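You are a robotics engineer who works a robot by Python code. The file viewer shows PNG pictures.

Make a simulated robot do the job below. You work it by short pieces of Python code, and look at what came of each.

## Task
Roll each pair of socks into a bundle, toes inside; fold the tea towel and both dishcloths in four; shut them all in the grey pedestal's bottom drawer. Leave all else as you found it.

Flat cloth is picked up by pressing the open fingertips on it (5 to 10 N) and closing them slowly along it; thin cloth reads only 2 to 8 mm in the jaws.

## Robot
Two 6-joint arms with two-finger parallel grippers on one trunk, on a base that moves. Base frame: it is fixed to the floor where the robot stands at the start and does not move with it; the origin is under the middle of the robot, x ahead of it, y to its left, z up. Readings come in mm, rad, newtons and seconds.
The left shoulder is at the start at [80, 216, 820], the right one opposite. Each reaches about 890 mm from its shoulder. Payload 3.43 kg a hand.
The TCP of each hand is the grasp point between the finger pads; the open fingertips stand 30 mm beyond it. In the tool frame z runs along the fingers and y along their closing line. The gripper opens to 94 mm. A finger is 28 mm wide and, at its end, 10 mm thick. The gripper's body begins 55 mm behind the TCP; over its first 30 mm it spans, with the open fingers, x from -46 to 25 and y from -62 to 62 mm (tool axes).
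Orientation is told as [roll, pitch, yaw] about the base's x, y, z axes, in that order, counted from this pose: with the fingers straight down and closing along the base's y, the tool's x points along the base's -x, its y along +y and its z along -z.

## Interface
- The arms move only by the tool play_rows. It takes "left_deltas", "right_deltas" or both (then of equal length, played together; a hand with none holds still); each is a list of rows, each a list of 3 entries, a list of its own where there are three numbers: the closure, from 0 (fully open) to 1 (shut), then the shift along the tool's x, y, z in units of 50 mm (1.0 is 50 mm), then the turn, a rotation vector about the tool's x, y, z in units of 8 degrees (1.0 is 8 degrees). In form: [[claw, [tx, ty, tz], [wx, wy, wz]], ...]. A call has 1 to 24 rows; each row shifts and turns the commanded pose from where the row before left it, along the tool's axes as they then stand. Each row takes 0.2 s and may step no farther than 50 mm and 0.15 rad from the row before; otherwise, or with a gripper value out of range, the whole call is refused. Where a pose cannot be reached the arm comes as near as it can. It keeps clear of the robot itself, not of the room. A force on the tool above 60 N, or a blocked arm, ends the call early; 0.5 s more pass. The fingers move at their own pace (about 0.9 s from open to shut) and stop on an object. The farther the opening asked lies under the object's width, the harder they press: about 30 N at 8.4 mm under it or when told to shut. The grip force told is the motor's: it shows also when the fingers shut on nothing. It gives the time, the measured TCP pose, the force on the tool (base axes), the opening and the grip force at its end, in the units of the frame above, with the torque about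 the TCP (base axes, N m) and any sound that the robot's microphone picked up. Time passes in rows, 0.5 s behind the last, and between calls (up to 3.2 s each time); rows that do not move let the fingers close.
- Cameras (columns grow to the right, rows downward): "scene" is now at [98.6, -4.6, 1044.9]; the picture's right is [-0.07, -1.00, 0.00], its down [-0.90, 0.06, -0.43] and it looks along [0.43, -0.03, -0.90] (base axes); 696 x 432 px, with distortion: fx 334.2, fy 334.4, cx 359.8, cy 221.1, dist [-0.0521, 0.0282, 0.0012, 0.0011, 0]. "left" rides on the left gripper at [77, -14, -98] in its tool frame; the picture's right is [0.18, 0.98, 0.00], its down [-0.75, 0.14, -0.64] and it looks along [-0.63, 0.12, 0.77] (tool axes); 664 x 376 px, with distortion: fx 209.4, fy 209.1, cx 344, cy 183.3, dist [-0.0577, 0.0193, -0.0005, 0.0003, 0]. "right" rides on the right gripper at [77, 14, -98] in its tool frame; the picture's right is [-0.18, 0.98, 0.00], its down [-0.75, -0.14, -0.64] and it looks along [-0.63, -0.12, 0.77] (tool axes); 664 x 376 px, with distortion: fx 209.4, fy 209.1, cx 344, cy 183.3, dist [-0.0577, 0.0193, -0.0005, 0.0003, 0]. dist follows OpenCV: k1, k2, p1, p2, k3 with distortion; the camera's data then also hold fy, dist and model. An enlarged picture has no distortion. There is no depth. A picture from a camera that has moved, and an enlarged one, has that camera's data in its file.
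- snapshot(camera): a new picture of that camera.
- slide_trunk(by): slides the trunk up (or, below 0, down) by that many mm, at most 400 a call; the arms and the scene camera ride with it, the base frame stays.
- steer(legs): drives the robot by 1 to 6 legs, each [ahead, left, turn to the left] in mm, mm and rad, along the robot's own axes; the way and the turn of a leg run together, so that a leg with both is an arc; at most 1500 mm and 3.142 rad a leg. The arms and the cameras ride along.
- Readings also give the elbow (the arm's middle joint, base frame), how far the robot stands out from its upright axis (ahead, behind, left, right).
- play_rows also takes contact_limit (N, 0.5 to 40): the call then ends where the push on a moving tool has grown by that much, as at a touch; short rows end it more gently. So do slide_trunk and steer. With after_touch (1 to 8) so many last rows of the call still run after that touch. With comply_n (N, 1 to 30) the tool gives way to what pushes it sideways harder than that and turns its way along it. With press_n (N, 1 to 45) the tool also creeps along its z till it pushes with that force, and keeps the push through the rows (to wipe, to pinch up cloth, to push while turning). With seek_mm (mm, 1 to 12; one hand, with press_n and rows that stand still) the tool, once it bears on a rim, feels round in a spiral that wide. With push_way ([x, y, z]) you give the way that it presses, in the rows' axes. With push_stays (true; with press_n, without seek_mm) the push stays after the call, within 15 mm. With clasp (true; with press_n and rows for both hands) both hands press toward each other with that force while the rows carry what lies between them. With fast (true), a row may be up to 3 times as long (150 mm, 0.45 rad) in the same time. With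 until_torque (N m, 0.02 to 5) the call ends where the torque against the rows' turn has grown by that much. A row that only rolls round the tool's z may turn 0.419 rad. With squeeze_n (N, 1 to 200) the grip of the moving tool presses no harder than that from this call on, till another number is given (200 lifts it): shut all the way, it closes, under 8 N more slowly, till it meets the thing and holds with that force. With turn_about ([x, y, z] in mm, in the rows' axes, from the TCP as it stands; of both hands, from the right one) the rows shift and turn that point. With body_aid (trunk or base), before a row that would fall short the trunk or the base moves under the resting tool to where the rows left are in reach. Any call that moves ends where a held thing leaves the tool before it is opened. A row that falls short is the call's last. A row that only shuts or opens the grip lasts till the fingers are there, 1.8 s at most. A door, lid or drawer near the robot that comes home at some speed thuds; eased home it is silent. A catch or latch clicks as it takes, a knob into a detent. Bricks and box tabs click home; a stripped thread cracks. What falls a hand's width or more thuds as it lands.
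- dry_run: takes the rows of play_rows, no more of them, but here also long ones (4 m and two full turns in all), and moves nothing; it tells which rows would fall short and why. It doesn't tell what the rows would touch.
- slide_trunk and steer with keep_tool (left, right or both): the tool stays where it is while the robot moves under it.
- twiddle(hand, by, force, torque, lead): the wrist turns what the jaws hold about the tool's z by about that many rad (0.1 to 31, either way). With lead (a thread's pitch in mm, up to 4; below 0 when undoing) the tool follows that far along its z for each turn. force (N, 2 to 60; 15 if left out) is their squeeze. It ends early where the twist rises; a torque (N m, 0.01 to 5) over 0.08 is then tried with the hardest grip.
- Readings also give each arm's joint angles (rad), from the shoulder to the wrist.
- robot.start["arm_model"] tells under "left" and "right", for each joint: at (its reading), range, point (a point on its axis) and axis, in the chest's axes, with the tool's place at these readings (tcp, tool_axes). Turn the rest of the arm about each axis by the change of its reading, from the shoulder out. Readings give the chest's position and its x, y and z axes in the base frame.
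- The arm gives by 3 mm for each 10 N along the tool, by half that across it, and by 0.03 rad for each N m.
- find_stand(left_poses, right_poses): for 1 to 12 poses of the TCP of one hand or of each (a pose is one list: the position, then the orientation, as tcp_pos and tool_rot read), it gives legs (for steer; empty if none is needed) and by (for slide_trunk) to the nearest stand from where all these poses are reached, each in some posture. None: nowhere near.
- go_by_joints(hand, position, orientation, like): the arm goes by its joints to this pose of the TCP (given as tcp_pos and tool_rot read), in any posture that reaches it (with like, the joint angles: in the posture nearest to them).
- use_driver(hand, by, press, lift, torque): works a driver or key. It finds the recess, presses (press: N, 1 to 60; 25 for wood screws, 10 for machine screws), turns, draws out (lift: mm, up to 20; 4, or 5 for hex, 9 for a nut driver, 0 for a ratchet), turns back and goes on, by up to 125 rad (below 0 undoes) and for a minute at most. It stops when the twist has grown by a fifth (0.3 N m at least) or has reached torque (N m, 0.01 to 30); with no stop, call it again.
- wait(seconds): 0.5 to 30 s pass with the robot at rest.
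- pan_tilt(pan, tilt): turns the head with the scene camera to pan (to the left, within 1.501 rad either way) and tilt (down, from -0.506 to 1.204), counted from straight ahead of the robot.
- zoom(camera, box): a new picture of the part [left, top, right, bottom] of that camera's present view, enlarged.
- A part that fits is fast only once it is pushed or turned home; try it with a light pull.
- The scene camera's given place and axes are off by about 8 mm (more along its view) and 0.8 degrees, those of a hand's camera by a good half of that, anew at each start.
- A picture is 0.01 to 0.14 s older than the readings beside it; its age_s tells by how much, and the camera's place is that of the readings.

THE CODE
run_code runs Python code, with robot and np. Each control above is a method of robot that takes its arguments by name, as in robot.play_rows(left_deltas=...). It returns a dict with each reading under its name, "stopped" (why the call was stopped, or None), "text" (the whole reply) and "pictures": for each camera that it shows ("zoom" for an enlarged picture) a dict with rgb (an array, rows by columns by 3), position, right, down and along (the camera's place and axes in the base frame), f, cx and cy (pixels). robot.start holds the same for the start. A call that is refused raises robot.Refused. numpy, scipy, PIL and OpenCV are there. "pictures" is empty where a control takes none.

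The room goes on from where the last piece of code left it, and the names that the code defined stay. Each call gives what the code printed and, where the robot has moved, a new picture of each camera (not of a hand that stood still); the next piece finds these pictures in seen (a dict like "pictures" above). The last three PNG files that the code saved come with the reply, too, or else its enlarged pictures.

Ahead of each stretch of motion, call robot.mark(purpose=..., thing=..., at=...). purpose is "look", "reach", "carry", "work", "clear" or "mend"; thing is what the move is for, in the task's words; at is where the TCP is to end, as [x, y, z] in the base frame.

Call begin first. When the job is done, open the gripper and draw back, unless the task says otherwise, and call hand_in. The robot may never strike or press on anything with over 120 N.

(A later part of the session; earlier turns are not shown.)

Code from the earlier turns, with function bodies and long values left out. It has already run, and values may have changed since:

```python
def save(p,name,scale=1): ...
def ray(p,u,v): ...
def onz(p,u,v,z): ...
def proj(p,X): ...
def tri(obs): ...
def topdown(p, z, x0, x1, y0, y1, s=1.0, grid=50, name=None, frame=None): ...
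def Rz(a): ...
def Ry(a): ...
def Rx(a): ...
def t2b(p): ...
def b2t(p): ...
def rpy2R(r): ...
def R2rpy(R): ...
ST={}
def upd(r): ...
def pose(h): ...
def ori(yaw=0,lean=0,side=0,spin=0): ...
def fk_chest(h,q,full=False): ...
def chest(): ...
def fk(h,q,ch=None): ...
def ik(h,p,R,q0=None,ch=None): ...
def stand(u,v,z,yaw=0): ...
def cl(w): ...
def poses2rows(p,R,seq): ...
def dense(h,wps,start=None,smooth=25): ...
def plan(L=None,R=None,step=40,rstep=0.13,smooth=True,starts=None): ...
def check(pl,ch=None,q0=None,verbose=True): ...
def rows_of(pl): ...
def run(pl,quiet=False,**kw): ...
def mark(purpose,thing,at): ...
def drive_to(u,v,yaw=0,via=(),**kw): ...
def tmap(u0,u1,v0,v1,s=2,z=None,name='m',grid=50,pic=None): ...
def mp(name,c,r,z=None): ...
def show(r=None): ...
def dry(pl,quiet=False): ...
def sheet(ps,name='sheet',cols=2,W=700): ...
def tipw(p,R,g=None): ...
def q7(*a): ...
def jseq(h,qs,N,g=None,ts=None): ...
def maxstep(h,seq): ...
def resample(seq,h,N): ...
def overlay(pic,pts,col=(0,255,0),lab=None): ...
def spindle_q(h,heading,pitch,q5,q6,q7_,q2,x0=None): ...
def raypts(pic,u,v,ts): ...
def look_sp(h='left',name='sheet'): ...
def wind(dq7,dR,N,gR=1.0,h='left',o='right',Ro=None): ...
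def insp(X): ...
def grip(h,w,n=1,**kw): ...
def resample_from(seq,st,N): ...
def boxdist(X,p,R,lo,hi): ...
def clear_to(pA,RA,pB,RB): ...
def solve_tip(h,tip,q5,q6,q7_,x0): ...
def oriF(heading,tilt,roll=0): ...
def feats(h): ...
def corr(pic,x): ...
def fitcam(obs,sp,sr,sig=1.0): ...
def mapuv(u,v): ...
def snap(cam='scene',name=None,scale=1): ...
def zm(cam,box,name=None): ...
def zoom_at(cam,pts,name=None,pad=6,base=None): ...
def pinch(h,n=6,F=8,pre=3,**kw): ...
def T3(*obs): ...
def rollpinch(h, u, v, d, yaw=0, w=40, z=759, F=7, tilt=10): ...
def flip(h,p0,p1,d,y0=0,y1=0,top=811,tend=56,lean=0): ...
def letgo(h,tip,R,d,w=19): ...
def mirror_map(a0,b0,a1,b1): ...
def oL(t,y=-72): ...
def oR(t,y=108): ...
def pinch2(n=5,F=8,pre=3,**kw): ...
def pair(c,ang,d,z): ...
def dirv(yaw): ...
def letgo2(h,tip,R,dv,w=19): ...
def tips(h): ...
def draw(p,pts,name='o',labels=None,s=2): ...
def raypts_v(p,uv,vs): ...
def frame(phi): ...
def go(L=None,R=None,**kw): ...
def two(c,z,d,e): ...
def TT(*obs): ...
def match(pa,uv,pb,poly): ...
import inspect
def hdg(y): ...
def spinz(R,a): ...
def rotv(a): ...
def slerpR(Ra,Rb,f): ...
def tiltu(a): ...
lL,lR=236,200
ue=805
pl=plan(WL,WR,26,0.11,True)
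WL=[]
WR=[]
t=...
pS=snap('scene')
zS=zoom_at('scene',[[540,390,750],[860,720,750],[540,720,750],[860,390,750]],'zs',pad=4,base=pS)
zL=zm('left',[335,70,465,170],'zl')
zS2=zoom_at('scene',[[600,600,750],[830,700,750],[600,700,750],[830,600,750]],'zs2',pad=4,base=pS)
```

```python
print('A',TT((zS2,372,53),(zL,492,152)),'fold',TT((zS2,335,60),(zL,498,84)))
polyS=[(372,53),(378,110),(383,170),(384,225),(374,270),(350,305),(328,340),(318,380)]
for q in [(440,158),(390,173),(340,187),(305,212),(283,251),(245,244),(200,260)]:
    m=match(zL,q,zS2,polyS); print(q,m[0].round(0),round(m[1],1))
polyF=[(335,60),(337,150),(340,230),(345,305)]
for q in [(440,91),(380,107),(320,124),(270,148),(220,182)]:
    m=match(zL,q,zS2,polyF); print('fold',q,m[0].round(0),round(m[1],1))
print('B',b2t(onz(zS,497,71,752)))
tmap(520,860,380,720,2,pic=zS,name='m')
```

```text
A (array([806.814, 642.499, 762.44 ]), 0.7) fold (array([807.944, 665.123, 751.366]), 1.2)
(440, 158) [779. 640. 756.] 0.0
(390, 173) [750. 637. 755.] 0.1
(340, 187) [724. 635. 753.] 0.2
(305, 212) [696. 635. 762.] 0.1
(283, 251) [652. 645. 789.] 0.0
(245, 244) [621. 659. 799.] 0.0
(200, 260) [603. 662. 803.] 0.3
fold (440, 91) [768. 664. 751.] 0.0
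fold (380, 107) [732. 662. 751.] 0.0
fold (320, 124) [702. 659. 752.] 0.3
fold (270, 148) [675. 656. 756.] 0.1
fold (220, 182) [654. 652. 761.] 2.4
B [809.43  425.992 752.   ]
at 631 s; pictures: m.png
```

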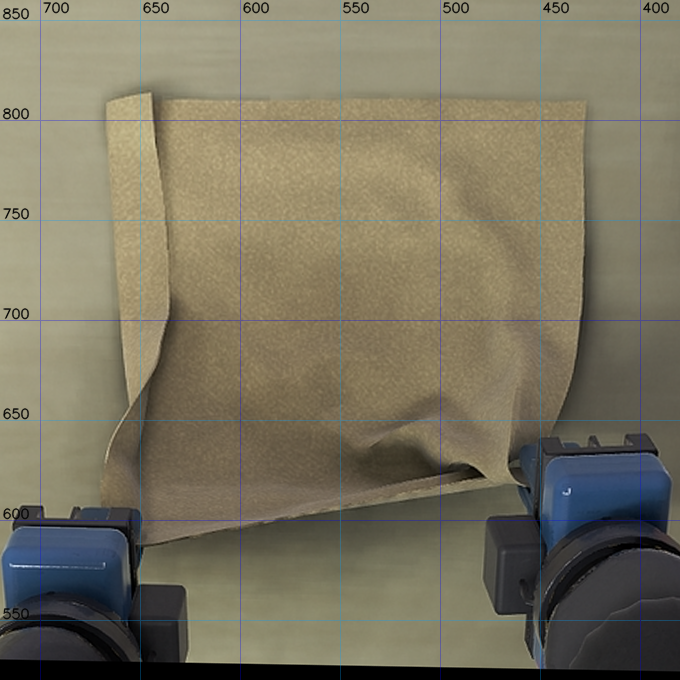

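```python
WL=[tipw([566,664,785],ori(-90,3,42),1.0),tipw([560,674,763],ori(-90,3,46),1.0)]
WR=[tipw([603,462,780],ori(90,6,-42),1.0),tipw([599,473,763],ori(90,6,-46),1.0)]
pl=plan(WL,WR,14,0.11,True); t=dry(pl,True); print(t); check(pl)
if 'short' not in t:
    mark('work','beige dishcloth, lay flat',list(WL[-1][0]))
    r=go(WL,WR,step=14,rstep=0.11)
    pS=snap('scene'); zS=zoom_at('scene',[[540,390,750],[860,720,750],[540,720,750],[860,390,750]],'zs',pad=4,base=pS)
```

```text
every row is in reach
left 4 rows; max err 0.0 at 3 min [-0.88 -0.48  1.4  -1.09 -0.69 -0.36] max [-0.77 -0.46  1.61 -0.71 -0.63  0.11] end [-0.88 -0.46  1.4  -1.09 -0.63  0.11]
right 4 rows; max err 0.0 at 2 min [-0.78 -0.4   1.34 -1.03 -0.55 -0.63] max [-0.6  -0.35  1.54 -0.55 -0.51 -0.04] end [-0.78 -0.35  1.34 -1.03 -0.52 -0.04]
left p [537.5 675.4 784.1] z [ 0.72 -0.05 -0.69] y [0.7  0.   0.72] F [-1.5 -0.3  0.4] w 1.9 g 29.5 q [-0.89 -0.46  1.4  -1.09 -0.64  0.12]
right p [577.8 468.8 782.8] z [ 0.72  0.1  -0.69] y [-0.69 -0.   -0.72] F [-2.3  2.4  0.3] w 2.7 g 30.1 q [-0.78 -0.35  1.34 -1.03 -0.53 -0.04]
t 632.2 chest [ 241.  555. 1484.] hd -0.011
at 632 s; pictures: scene, right, left, zs.png
```

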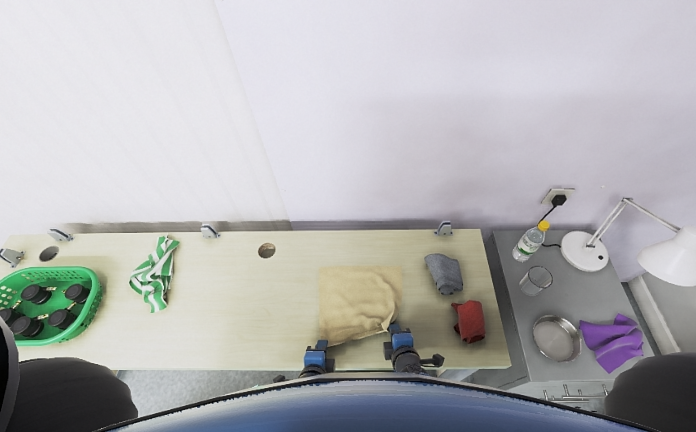

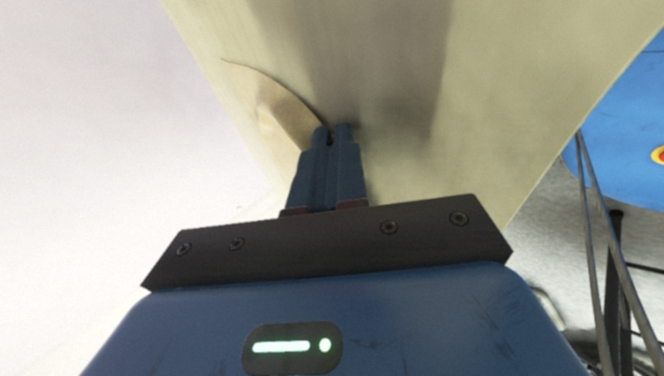

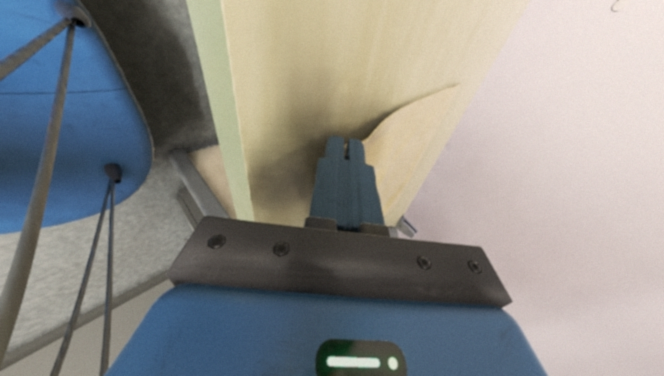

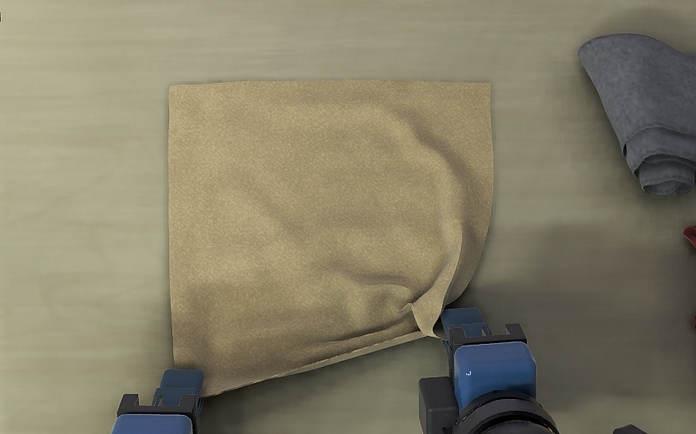

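```python
RR_=ori(90,6,-46); tR=tips('right')
WR=[tipw(tR+[-2,-2,5],RR_,cl(14)),tipw(tR+[-6,-6,12],RR_,cl(22)),tipw(tR+[-30,-14,34],RR_,cl(24)),tipw(tR+[-62,-24,52],ori(90,3,-48),cl(24))]
pl=plan(None,WR,14,0.11,True); t=dry(pl,True); print(t)
if 'short' not in t:
    mark('clear','beige dishcloth, right corner',list(WR[-1][0]))
    r=go(None,WR,step=14,rstep=0.11,smooth=False)
    pS=snap('scene'); zS=zoom_at('scene',[[520,390,750],[860,720,750],[520,720,750],[860,390,750]],'zs',pad=4,base=pS)
```

```text
right hand would fall short: row 7 (row 7: the arm would meet the robot's body; short by 8.0 mm and 0.017 rad; no clear posture reaches the last pose from here; it does with the base 0.0 mm ahead and 100.0 to the left; it does with the tool turned by [-0.157, 0.157, -0.122] rad about the base axes; with body_aid the robot looks for a place from which the rows are in reach)
at 632 s; pictures: scene
```

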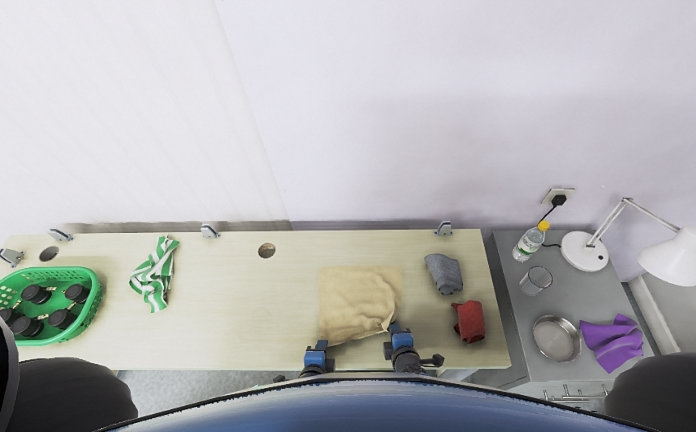

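```python
WR=[tipw(tR+[-2,-2,5],RR_,cl(14)),tipw(tR+[-6,-6,12],RR_,cl(22)),tipw(tR+[-26,-20,36],ori(88,8,-42),cl(24)),tipw(tR+[-48,-58,62],ori(85,12,-36),cl(24))]
pl=plan(None,WR,14,0.11,True); t=dry(pl,True); print(t)
if 'short' not in t:
    mark('clear','beige dishcloth, right corner',list(WR[-1][0]))
    r=go(None,WR,step=14,rstep=0.11,smooth=False)
    pS=snap('scene'); zS=zoom_at('scene',[[520,390,750],[860,720,750],[520,720,750],[860,390,750]],'zs',pad=4,base=pS)
```

```text
every row is in reach
left p [535.7 677.8 782.1] z [ 0.72 -0.05 -0.7 ] y [0.7  0.   0.72] F [-1.7  2.9  1.8] w 1.9 g 29.9 q [-0.88 -0.46  1.4  -1.09 -0.64  0.12]
right p [533.3 408.2 847.5] z [ 0.59  0.15 -0.79] y [-0.81  0.08 -0.59] F [0.8 0.3 0.4] w 23.7 g 0.1 q [-0.39 -0.61  1.79 -0.16 -0.53 -1.05]
t 634.1 chest [ 241.  556. 1484.] hd -0.011
at 634 s; pictures: scene, right, zs.png
```

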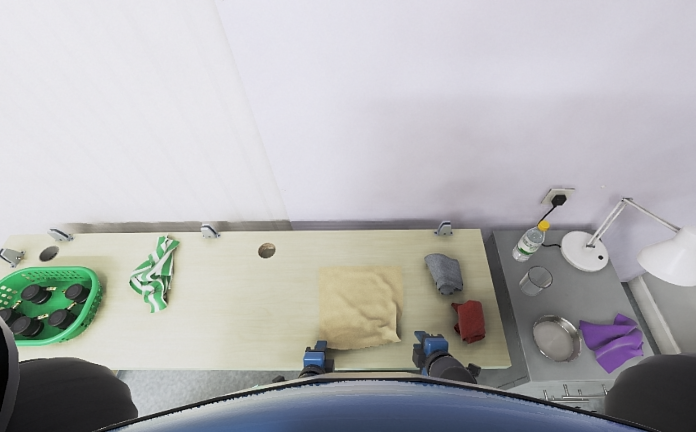

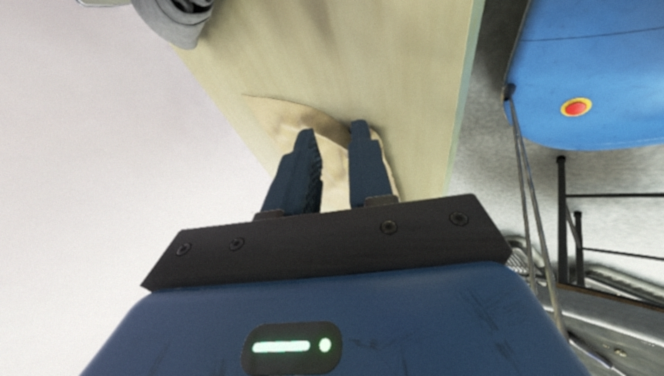

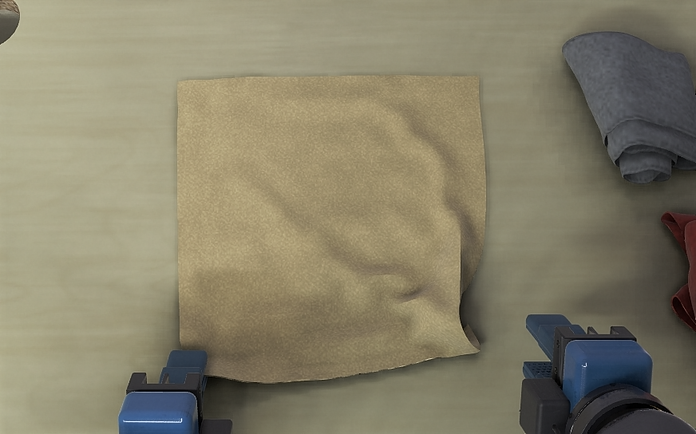

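```python
zS2=zoom_at('scene',[[540,400,750],[690,520,750],[540,520,750],[690,400,750]],'zs2',pad=3,base=pS)
zR=zm('right',[285,90,415,210],'zr')
tmap(520,860,380,720,2,pic=zS,name='m')
```

```text
at 634 s; pictures: zs2.png, zr.png, m.png
```

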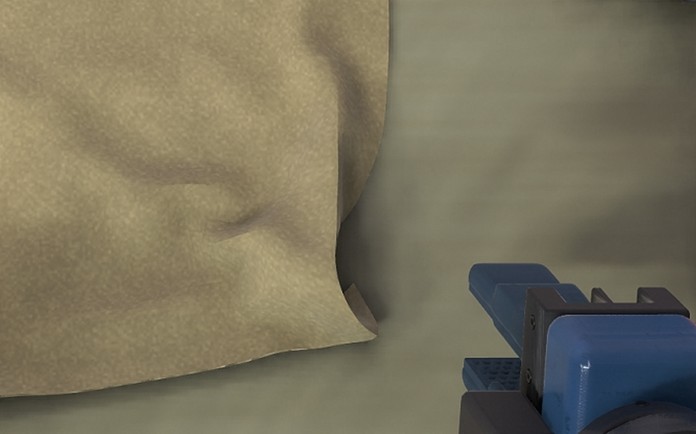

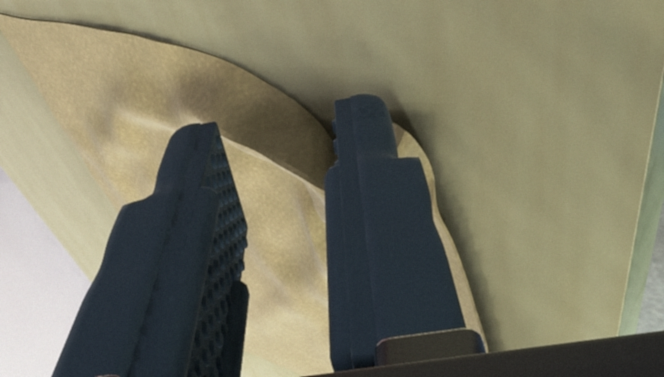

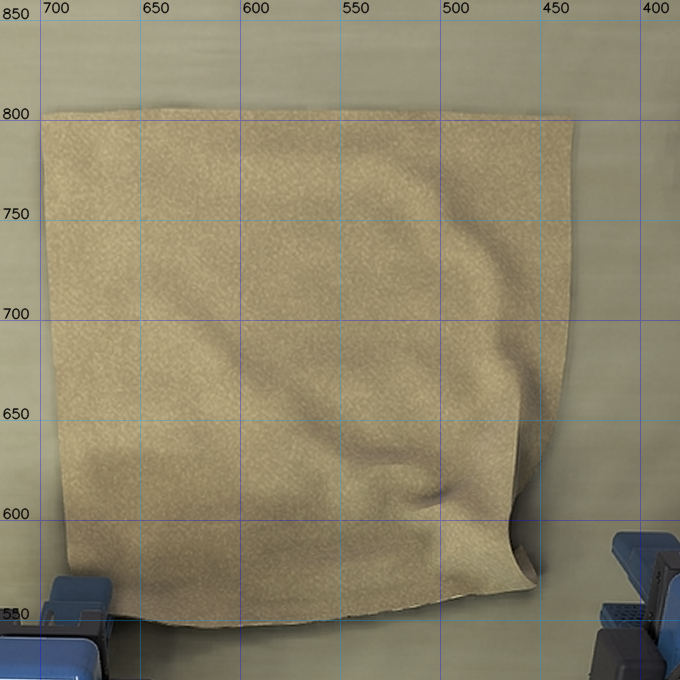

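```python
polyS=[(377,335),(330,345),(280,352),(250,360),(200,372),(150,382),(100,390),(0,397)]
for q in [(400,124),(420,148),(433,180),(436,212),(450,250),(470,300),(485,345)]:
    m=match(zR,q,zS2,polyS); print(q,m[0].round(0),round(m[1],1),m[2].round())
polyS=[(341,90),(339,150),(337,220),(336,265),(348,305),(365,328),(377,335)]
for q in [(225,137),(260,153),(295,172),(322,188)]:
    m=match(zR,q,zS2,polyS); print('fold',q,m[0].round(0),round(m[1],1),m[2].round())
print(b2t(onz(zS2,353,283,751)), tips('left'))
```

```text
(400, 124) [565. 452. 760.] 0.9 [377. 335.]
(420, 148) [563. 464. 756.] 0.0 [346. 342.]
(433, 180) [562. 479. 754.] 0.0 [307. 348.]
(436, 212) [559. 489. 759.] 0.0 [282. 352.]
(450, 250) [555. 506. 761.] 0.1 [240. 362.]
(470, 300) [550. 534. 760.] 0.0 [167. 379.]
(485, 345) [546. 564. 759.] 0.0 [ 88. 391.]
fold (225, 137) [638. 462. 771.] 0.0 [339. 138.]
fold (260, 153) [620. 464. 774.] 0.1 [338. 182.]
fold (295, 172) [602. 466. 777.] 0.1 [337. 226.]
fold (322, 188) [589. 468. 780.] 0.0 [336. 258.]
[586.742 459.271 751.   ] [557.176 676.441 761.19 ]
at 634 s; pictures: none, as the robot has not moved
```

```python
WL=[tipw([566,674,790],ori(-90,3,44),1.0),tipw([574,668,822],ori(-90,-4,42),1.0)]
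Rs=ori(90,14,-41)
WR=[tipw([540,480,805],ori(88,13,-38),cl(30)),tipw([535,528,776],Rs,cl(30))]
pl=plan(WL,WR,22,0.11,True); t=dry(pl,True); print(t); check(pl)
if 'short' not in t:
    mark('reach','beige dishcloth, near edge',list(WR[-1][0]))
    r=go(WL,WR,step=22,rstep=0.11)
    pS=snap('scene'); zS=zoom_at('scene',[[510,400,750],[700,720,750],[510,720,750],[700,400,750]],'zs',pad=4,base=pS)
    zR=zm('right',[260,70,400,210],'zr')
```

```text
right hand would fall short: row 6 (row 6: the arm would meet the robot's body; short by 8.0 mm and 0.017 rad; no clear posture reaches the last pose from here; it does with the base 0.0 mm ahead and 100.0 to the left; it does with the tool turned by [-0.192, 0.14, -0.087] rad about the base axes; with body_aid the robot looks for a place from which the rows are in reach)
left 6 rows; max err 0.0 at 1 min [-0.89 -0.5   1.45 -1.03 -0.93 -0.25] max [-0.81 -0.47  1.68 -0.79 -0.63  0.04] end [-0.89 -0.47  1.68 -0.79 -0.93 -0.25]
right 6 rows; max err 0.0 at 0 min [-1.11 -0.6   1.47 -0.87 -0.65 -0.78] max [-0.56 -0.41  1.76 -0.33 -0.54  0.04] end [-1.11 -0.41  1.47 -0.87 -0.65  0.04]
at 634 s; pictures: scene
```

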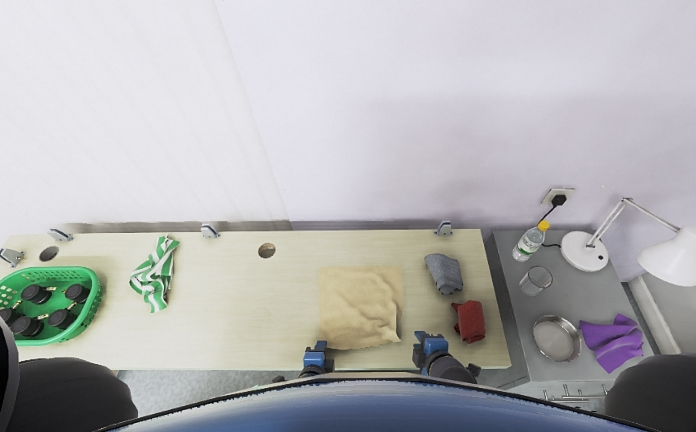

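```python
mark('reach','beige dishcloth, near edge',list(pose('right')[0]))
r=upd(robot.steer(legs=[[-50,0,0]],keep_tool='both')); print(r['stopped'])
r=upd(robot.slide_trunk(by=-180,keep_tool='both')); print(r['stopped']); show(r)
print(tips('left'),tips('right'))
pl=plan(WL,WR,22,0.11,True); t=dry(pl,True); print(t); check(pl)
```

```text
None
None
left p [536.1 677.6 782.9] z [ 0.71 -0.05 -0.7 ] y [0.7  0.   0.72] F [-1.9  0.1  1.9] w 1.9 g 29.6 q [-0.61 -0.59  2.1  -0.52 -0.86 -0.76]
right p [533.3 408.4 847.7] z [ 0.59  0.15 -0.79] y [-0.81  0.08 -0.59] F [-0.1  0.   0.7] w 23.7 g 0.0 q [-0.26 -0.59  2.37 -0.   -1.12 -1.28]
t 639.2 chest [ 191.  556. 1304.] hd -0.006
[557.512 676.173 761.969] [551.062 412.956 823.927]
every row is in reach
left 6 rows; max err 0.0 at 4 min [-0.68 -0.59  2.13 -0.53 -1.27 -0.88] max [-0.57 -0.47  2.26 -0.43 -0.89 -0.8 ] end [-0.68 -0.47  2.26 -0.53 -1.27 -0.83]
right 6 rows; max err 0.0 at 0 min [-0.86 -0.59  2.13 -0.39 -1.09 -1.18] max [-0.38 -0.51  2.34 -0.07 -0.97 -0.7 ] end [-0.86 -0.51  2.13 -0.39 -0.97 -0.7 ]
at 639 s; pictures: scene
```

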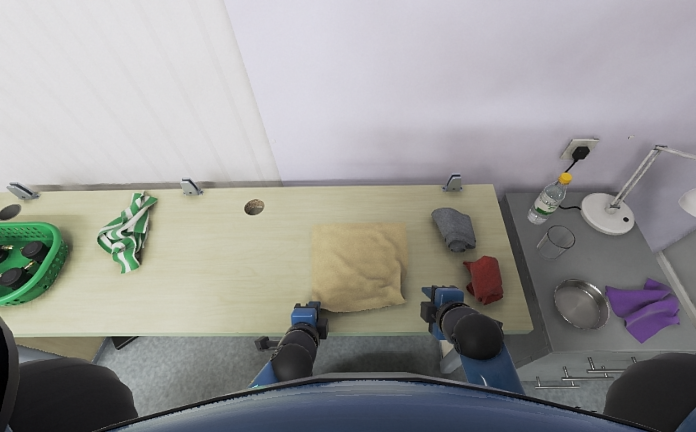

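```python
WR=[tipw([538,478,805],ori(88,13,-40),cl(30)),tipw([533,522,778],ori(90,14,-44),cl(30))]
r=go(WL,WR,step=22,rstep=0.11)
pS=snap('scene'); zS=zoom_at('scene',[[510,400,750],[700,720,750],[510,720,750],[700,400,750]],'zs',pad=4,base=pS)
zR=zm('right',[260,70,400,210],'zr')
```

```text
left p [554.6 666.  843.9] z [ 0.67  0.06 -0.74] y [0.74 0.   0.67] F [-0.4  0.7  1.3] w 1.9 g 30.2 q [-0.68 -0.47  2.26 -0.52 -1.26 -0.83]
right p [513.6 515.  798.6] z [ 0.67  0.25 -0.7 ] y [-0.72  0.   -0.69] F [ 0.  -2.   0.2] w 29.7 g 0.0 q [-0.87 -0.54  2.13 -0.46 -0.91 -0.65]
t 640.9 chest [ 191.  556. 1304.] hd -0.006
at 641 s; pictures: scene, right, left, zs.png, zr.png
```

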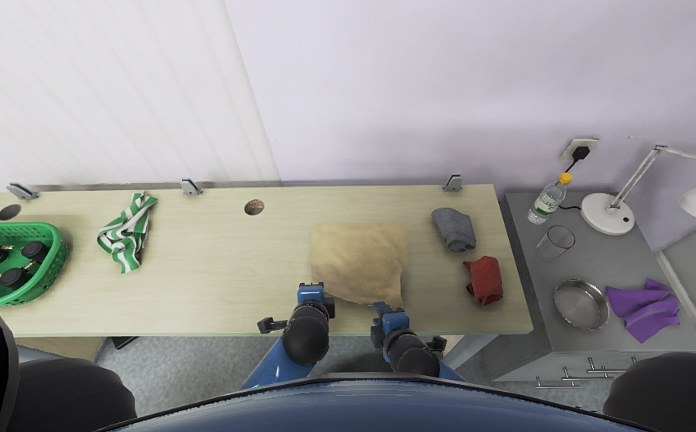

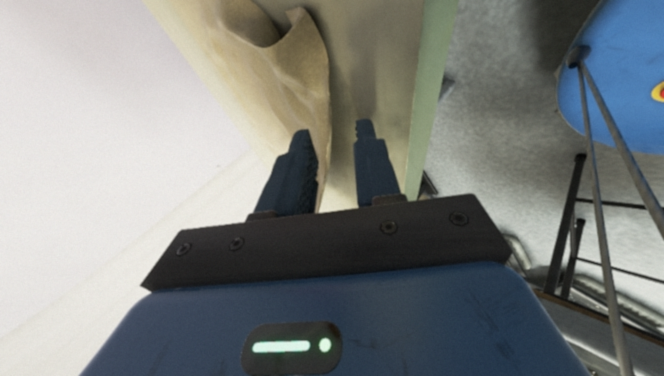

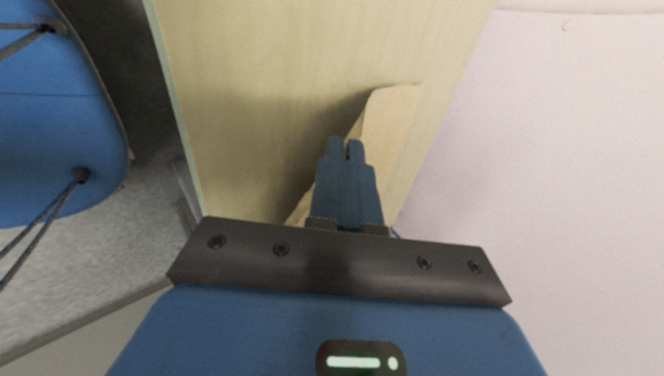

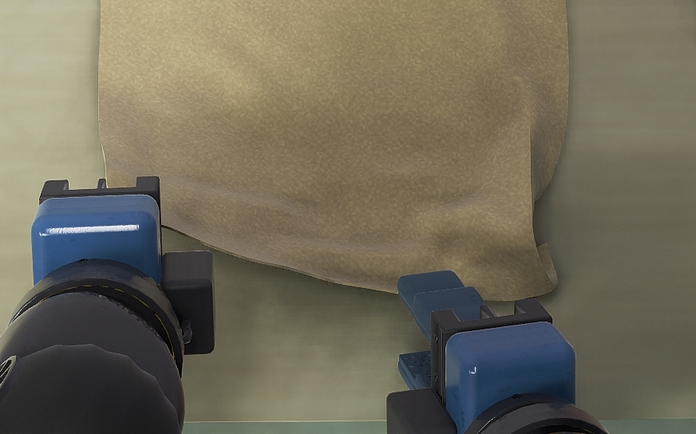

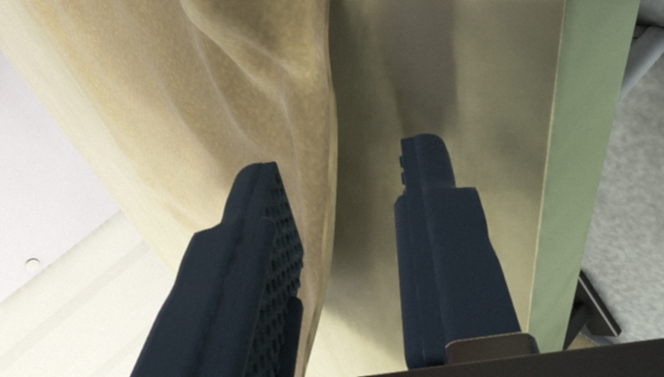

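```python
polyS=[(545,296),(490,301),(440,299),(398,294),(350,287),(300,275),(250,261),(200,241),(165,226)]
for q in [(329,10),(329,60),(335,110),(336,170),(333,230),(324,290),(312,350)]:
    m=match(zR,q,zS,polyS); print(q,m[0].round(0),round(m[1],1),m[2].round())
def fingers(h,w=None):
    p,R=pose(h); w=ST[h+'_grip_width'] if w is None else w
    t=p+30*R[:,2]
    return {s:[(t+R[:,1]*s*(w/2+k)+R[:,0]*x).round(0) for k in (0,10) for x in (-14,14)] for s in (1,-1)}
print(fingers('right'))
```

```text
(329, 10) [552. 490. 755.] 0.0 [488. 301.]
(329, 60) [551. 500. 760.] 0.0 [469. 300.]
(335, 110) [551. 512. 762.] 0.1 [444. 299.]
(336, 170) [552. 530. 767.] 0.0 [408. 295.]
(333, 230) [552. 548. 775.] 0.1 [372. 290.]
(324, 290) [552. 567. 786.] 0.1 [333. 283.]
(312, 350) [554. 591. 799.] 0.0 [283. 270.]
{1: [array([521., 536., 770.]), array([525., 509., 765.]), array([514., 536., 763.]), array([518., 509., 758.])], -1: [array([542., 536., 790.]), array([547., 509., 785.]), array([549., 536., 797.]), array([554., 509., 792.])]}
at 641 s; pictures: none, as the robot has not moved
```

```python
Rs=ori(90,14,-46)
WR=[tipw([543,544,774],Rs,cl(30)),tipw([562,547,773.5],Rs,cl(30)),tipw([578,547,774],Rs,cl(30)),tipw([576,546,774],Rs,cl(16)),tipw([577,540,786],ori(90,10,-50),cl(8)),tipw([579,530,794],ori(90,8,-52),cl(8))]
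pl=plan(None,WR,12,0.11,False); t=dry(pl,True); print(t); check(pl)
if 'short' not in t:
    mark('work','beige dishcloth, free the curled corner',list(WR[-1][0]))
    r=go(None,WR,step=12,rstep=0.11,smooth=False)
    pS=snap('scene'); zS=zoom_at('scene',[[510,400,750],[700,720,750],[510,720,750],[700,400,750]],'zs',pad=4,base=pS)
    zR=zm('right',[260,0,420,200],'zr')
```

```text
every row is in reach
right 8 rows; max err 0.0 at 6 min [-0.93 -0.51  2.03 -0.69 -0.97 -0.69] max [-0.83 -0.42  2.1  -0.46 -0.89 -0.54] end [-0.9  -0.43  2.05 -0.69 -0.97 -0.54]
left p [554.2 666.  843.5] z [ 0.67  0.06 -0.74] y [ 0.74 -0.    0.67] F [-0.5  0.6  1.3] w 1.9 g 30.1 q [-0.68 -0.47  2.26 -0.52 -1.25 -0.83]
right p [555.8 525.2 812. ] z [ 0.78  0.14 -0.61] y [-0.62 -0.   -0.79] F [-1.2 -1.1 -0.7] w 7.3 g 0.0 q [-0.9  -0.43  2.05 -0.68 -0.97 -0.55]
t 643.0 chest [ 191.  556. 1304.] hd -0.006
at 643 s; pictures: scene, right, zs.png, zr.png
```

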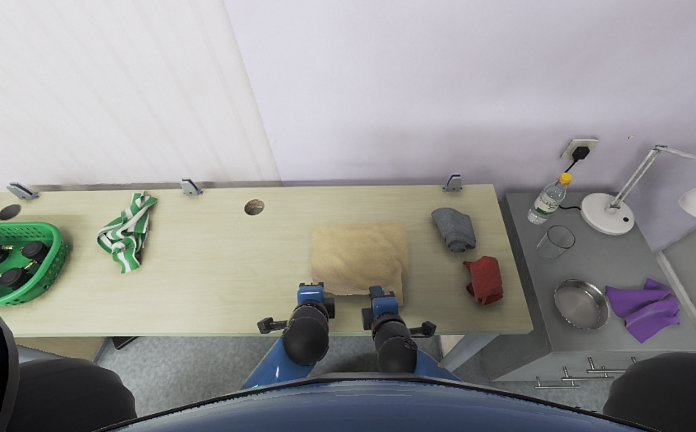

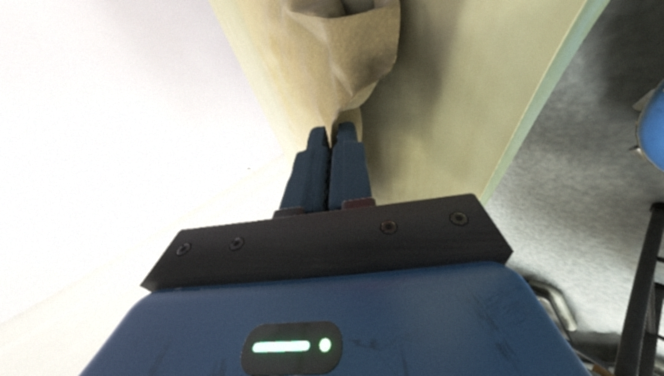

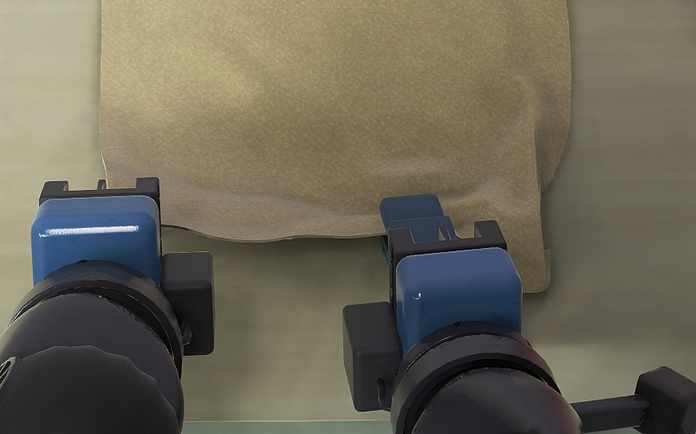

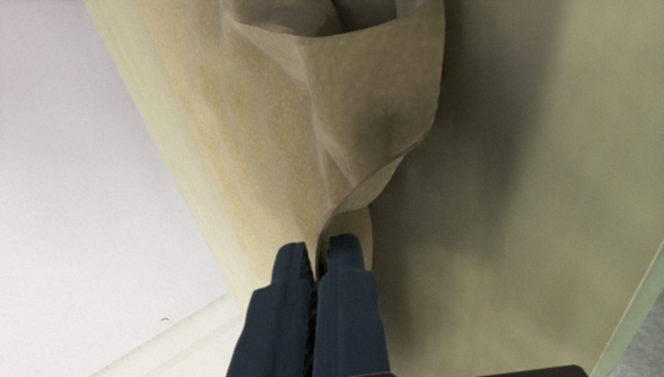

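```python
WR=[tipw([582,508,799],ori(90,4,-52),cl(8)),tipw([585,482,806],ori(90,0,-52),cl(8))]
pl=plan(None,WR,9,0.11,True); t=dry(pl,True); print(t)
if 'short' not in t:
    mark('work','beige dishcloth, slide to the corner',list(WR[-1][0]))
    r=go(None,WR,step=9,rstep=0.11)
    pS=snap('scene'); zS=zoom_at('scene',[[510,400,750],[700,720,750],[510,720,750],[700,400,750]],'zs',pad=4,base=pS)
    zR=zm('right',[260,0,420,200],'zr')
```

```text
every row is in reach
left p [554.3 666.1 843.5] z [ 0.67  0.06 -0.74] y [ 0.74 -0.    0.67] F [-0.5  0.7  1.3] w 1.9 g 30.3 q [-0.68 -0.47  2.26 -0.52 -1.25 -0.83]
right p [561.  482.8 824.9] z [ 0.79  0.   -0.61] y [-0.61 -0.   -0.79] F [-2.6 -0.5  1. ] w 7.3 g 0.0 q [-0.84 -0.46  2.11 -0.73 -1.06 -0.57]
t 645.3 chest [ 191.  556. 1304.] hd -0.006
at 645 s; pictures: scene, right, zs.png, zr.png
```

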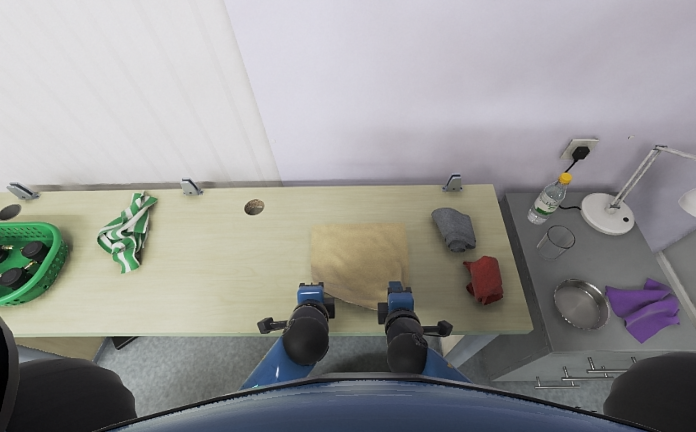

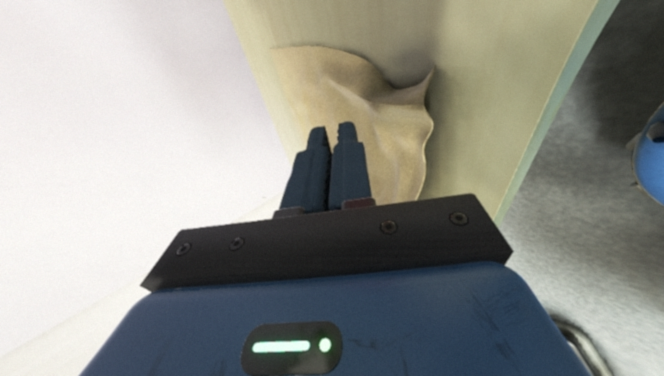

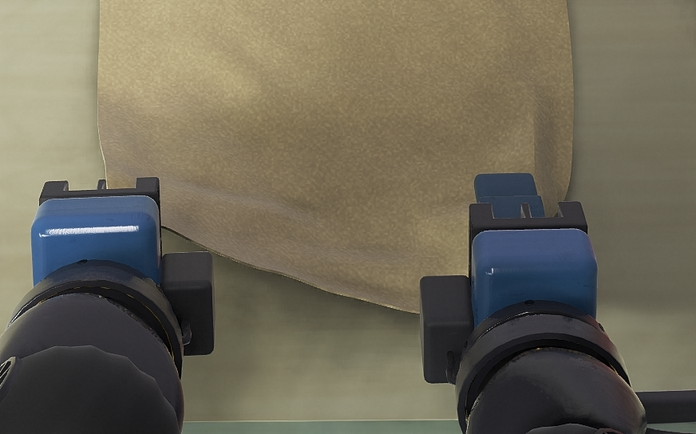

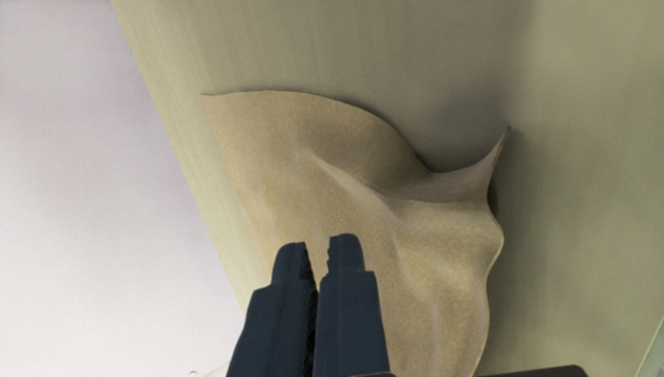

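```python
zR1=zm('right',[360,55,460,150],'zr')
for q in [(508,127),(487,200),(503,240),(487,290),(489,330),(440,172),(400,130),(350,105),(202,94)]:
    print(q,[b2t(onz(zR,*q,z)).round(0)[:2] for z in (751,760,770)])
```

```text
(508, 127) [array([552., 449.]), array([546., 446.]), array([539., 444.])]
(487, 200) [array([557., 473.]), array([551., 468.]), array([544., 464.])]
(503, 240) [array([550., 486.]), array([544., 481.]), array([538., 475.])]
(487, 290) [array([555., 510.]), array([549., 503.]), array([542., 495.])]
(489, 330) [array([552., 531.]), array([547., 522.]), array([540., 512.])]
(440, 172) [array([579., 465.]), array([571., 462.]), array([562., 457.])]
(400, 130) [array([599., 451.]), array([589., 449.]), array([579., 446.])]
(350, 105) [array([628., 443.]), array([616., 441.]), array([604., 438.])]
(202, 94) [array([796., 435.]), array([772., 433.]), array([745., 432.])]
at 645 s; pictures: zr.png
```

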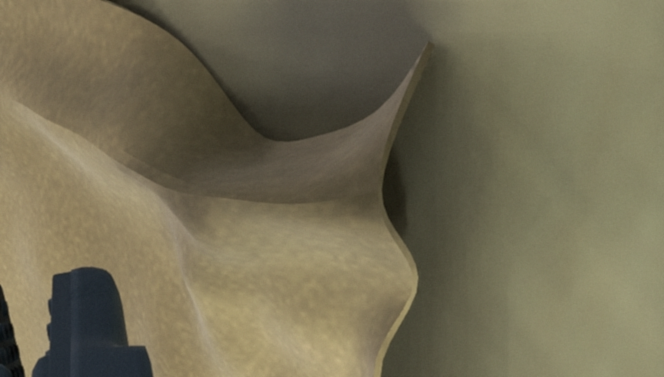

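```python
Rs=ori(90,0,-44)
WR=[tipw([555,476,806],ori(90,0,-48),cl(22)),tipw([530,470,790],Rs,cl(30)),tipw([528,468,773],Rs,cl(30))]
pl=plan(None,WR,16,0.11,True); t=dry(pl,True); print(t)
if 'short' not in t:
    mark('reach','beige dishcloth, right corner',list(WR[-1][0]))
    r=go(None,WR,step=16,rstep=0.11)
    pS=snap('scene'); zS=zoom_at('scene',[[510,410,750],[620,520,750],[510,520,750],[620,410,750]],'zs',pad=4,base=pS)
    zR2=zm('right',[260,60,400,190],'zr')
```

```text
every row is in reach
left p [554.3 666.  843.5] z [ 0.67  0.06 -0.74] y [ 0.74 -0.    0.67] F [-0.5  0.7  1.2] w 1.9 g 30.3 q [-0.68 -0.47  2.26 -0.52 -1.25 -0.83]
right p [506.6 468.1 794.2] z [ 0.7  -0.01 -0.72] y [-0.72 -0.   -0.7 ] F [-0.3 -2.3 -1.5] w 30.4 g 0.0 q [-0.95 -0.55  2.13 -0.66 -1.16 -0.49]
t 646.7 chest [ 191.  556. 1304.] hd -0.006
at 647 s; pictures: scene, right, zs.png, zr.png
```

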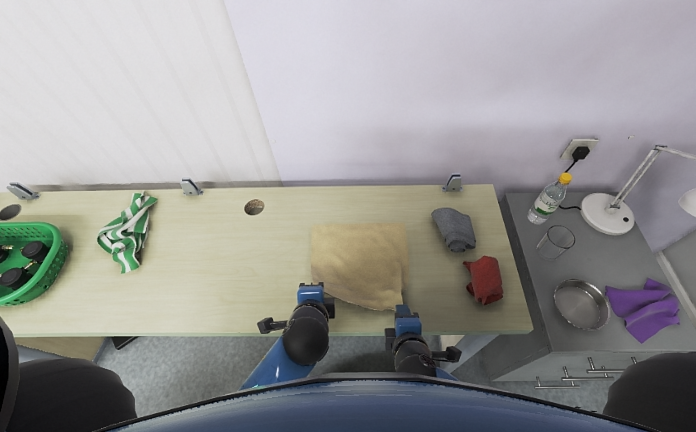

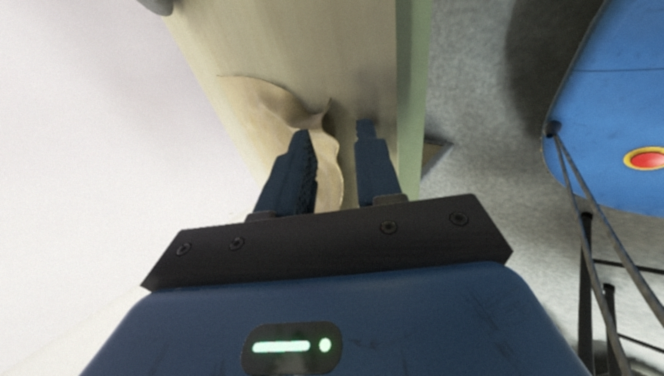

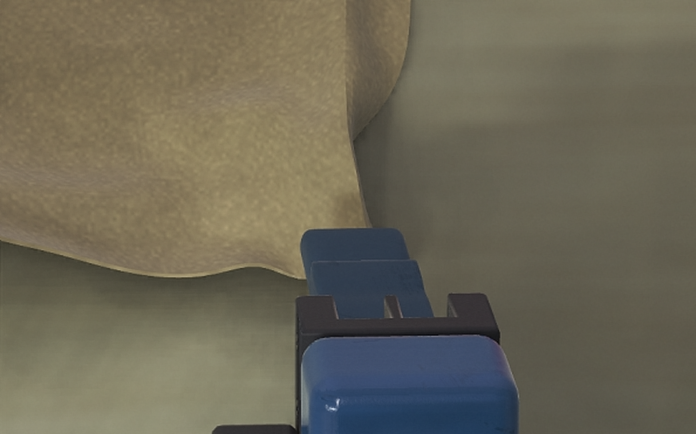

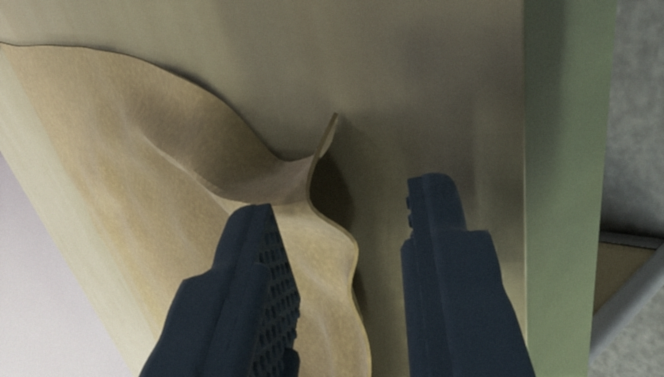

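```python
print('tip',TT((zR1,430,43),(zR2,335,113)))
poly1=[(430,43),(410,90),(392,140),(383,190),(390,225),(408,255),(417,280),(405,315),(385,350),(378,377)]
for q in [(325,140),(312,165),(307,190),(315,210),(340,228),(357,250),(352,285)]:
    m=match(zR2,q,zR1,poly1); print(q,m[0].round(0),round(m[1],1),m[2].round())
```

```text
tip (array([552.191, 448.957, 749.408]), 0.3)
(325, 140) [550. 453. 757.] 0.0 [412.  84.]
(312, 165) [546. 455. 766.] 0.1 [398. 123.]
(307, 190) [544. 459. 771.] 0.0 [387. 167.]
(315, 210) [544. 465. 770.] 0.0 [386. 208.]
(340, 228) [546. 475. 762.] 0.0 [403. 246.]
(357, 250) [546. 484. 758.] 0.0 [414. 289.]
(352, 285) [549. 495. 761.] 0.0 [385. 350.]
at 647 s; pictures: none, as the robot has not moved
```

```python
Rs=ori(90,0,-38)
WR=[tipw([542,467,767],Rs,cl(30)),tipw([556,467,766],Rs,cl(30)),tipw([566,467,766],Rs,cl(30)),tipw([565,467,766],Rs,cl(18)),tipw([562,467,766],Rs,cl(6)),tipw([561,467,766],Rs,1.0),tipw([561,467,766.1],Rs,1.0)]
pl=plan(None,WR,9,0.11,False); t=dry(pl,True); print(t)
if 'short' not in t:
    mark('reach','beige dishcloth, right corner',list(WR[-1][0]))
    r=go(None,WR,step=9,rstep=0.11,smooth=False)
    zR2=zm('right',[270,70,400,190],'zr')
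```

```text
every row is in reach
left p [554.3 666.1 843.5] z [ 0.67  0.06 -0.74] y [ 0.74 -0.    0.67] F [-0.8  1.   0.7] w 1.9 g 30.1 q [-0.68 -0.47  2.26 -0.52 -1.25 -0.83]
right p [543.3 467.4 789.3] z [ 0.61  0.   -0.79] y [-0.79  0.   -0.61] F [ 1.8 -0.2 -0.5] w 2.9 g 5.9 q [-0.72 -0.45  2.1  -0.45 -1.16 -0.78]
t 649.3 chest [ 191.  556. 1304.] hd -0.006
at 649 s; pictures: scene, right, zr.png
```

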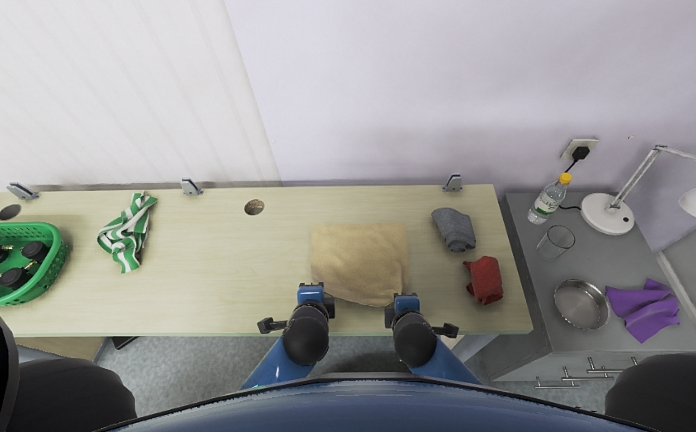

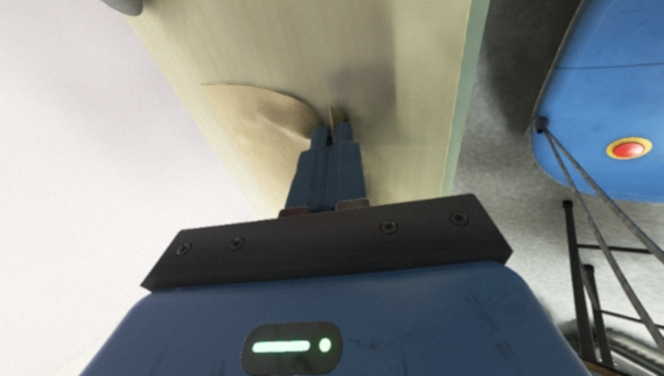

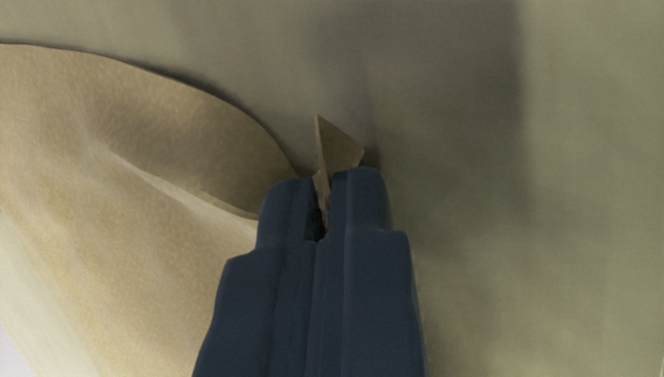

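```python
grip('right',0)
WL=[];WR=[]
for u,zl,zr,vl,vr,t in [(582,822,800,672,464,38),(615,845,840,675,462,30),(675,858,858,677,462,20)]:
    WL.append(tipw([u+2,vl,zl],ori(-90,0,t),1.0)); WR.append(tipw([u,vr,zr],ori(90,0,-t),1.0))
pl=plan(WL,WR,18,0.11,True); t=dry(pl,True); print(t)
if 'short' not in t and ST['right_grip_width']>1:
    mark('work','beige dishcloth, first fold',list(WR[-1][0]))
    r=go(WL,WR,step=18,rstep=0.11)
    pS=snap('scene'); zS=zoom_at('scene',[[600,400,750],[860,730,750],[600,730,750],[860,400,750]],'zs',pad=4,base=pS)
    zR=zm('right',[200,40,420,190],'zr'); zL=zm('left',[280,40,500,190],'zl')
```

```text
right w 2.9 g 5.9
every row is in reach
left p [667.8 677.3 885.9] z [ 0.35  0.   -0.94] y [0.94 0.   0.35] F [-0.3 -0.   1.9] w 1.9 g 30.2 q [-0.27  0.03  2.09 -0.1  -1.78 -1.32]
right p [664.4 462.6 887. ] z [ 0.34  0.   -0.94] y [-0.94 -0.01 -0.34] F [-1.6 -0.6  0.1] w 2.9 g 6.0 q [-0.37  0.06  2.07 -0.13 -1.79 -1.26]
t 652.8 chest [ 191.  556. 1304.] hd -0.006
at 653 s; pictures: scene, right, left, zs.png, zr.png, zl.png
```

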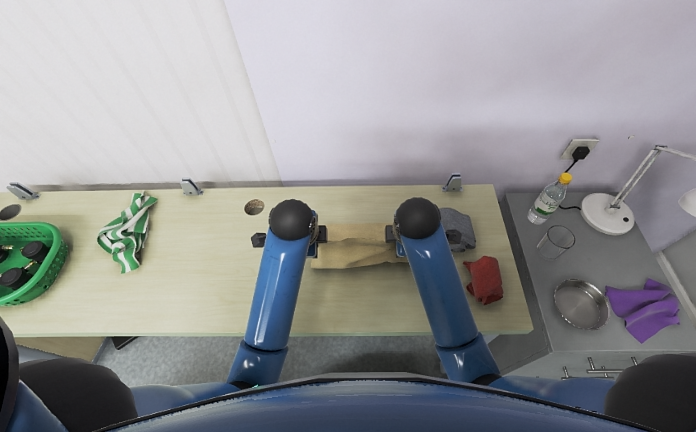

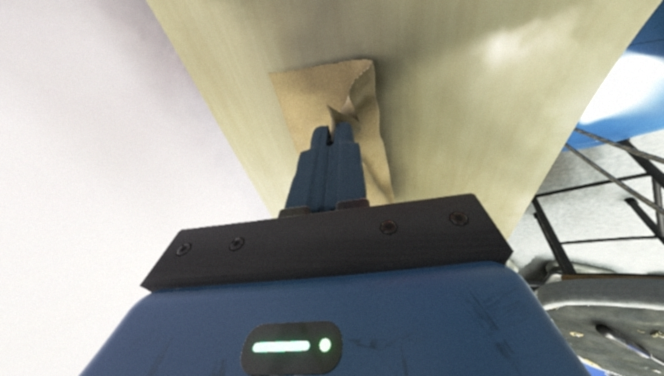

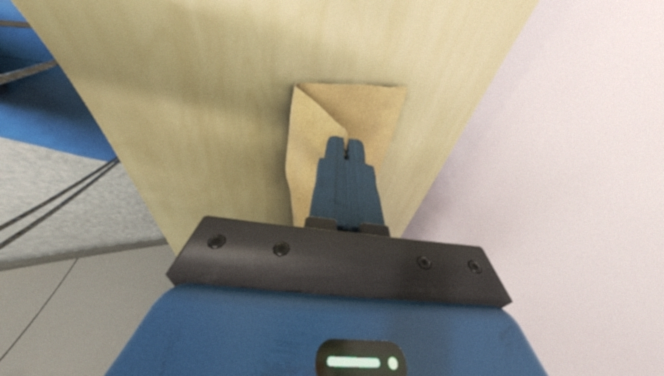

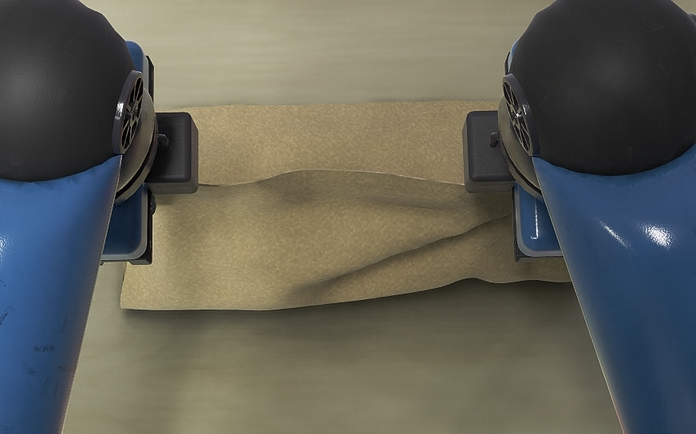

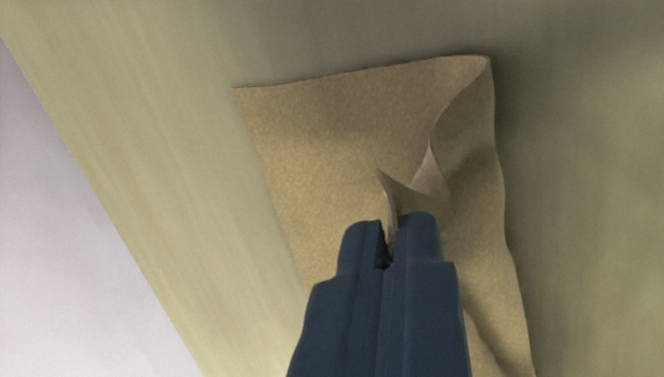

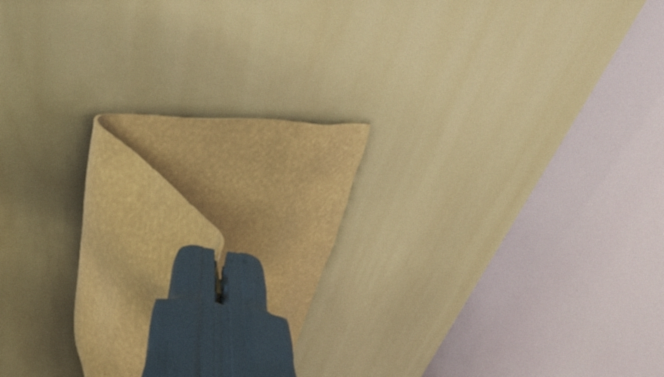

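```python
A=b2t(onz(zL,369,124,751.5)); Bc=b2t(onz(zR,232,88,751.5)); print(A,Bc,np.linalg.norm(A-Bc))
print('folds',b2t(onz(zL,97,115,753)),b2t(onz(zR,488,57,753)))
print([b2t(onz(zS,*q,752)).round() for q in [(170,108),(330,103),(490,100)]])
# where the held corners sit in the jaws
for h,z_,q in (('left',zL,(218,300)),('right',zR,(377,168))):
    o,d=ray(z_,*q); o=b2t(o); d=b2t(d); p,R=pose(h); t=p+30*R[:,2]
    s=-(o-t)@R[:,1]/(d@R[:,1]); print(h,R.T@(o+s*d-t))
```

```text
[795.048 699.846 751.5  ] [798.886 434.742 751.5  ] 265.1314537129556
folds [662.965 692.722 753.   ] [673.133 436.199 753.   ]
[array([799., 673., 752.]), array([800., 574., 752.]), array([800., 475., 752.])]
left [  5.939  -0.    -13.238]
right [27.163  0.    -4.635]
at 653 s; pictures: none, as the robot has not moved
```

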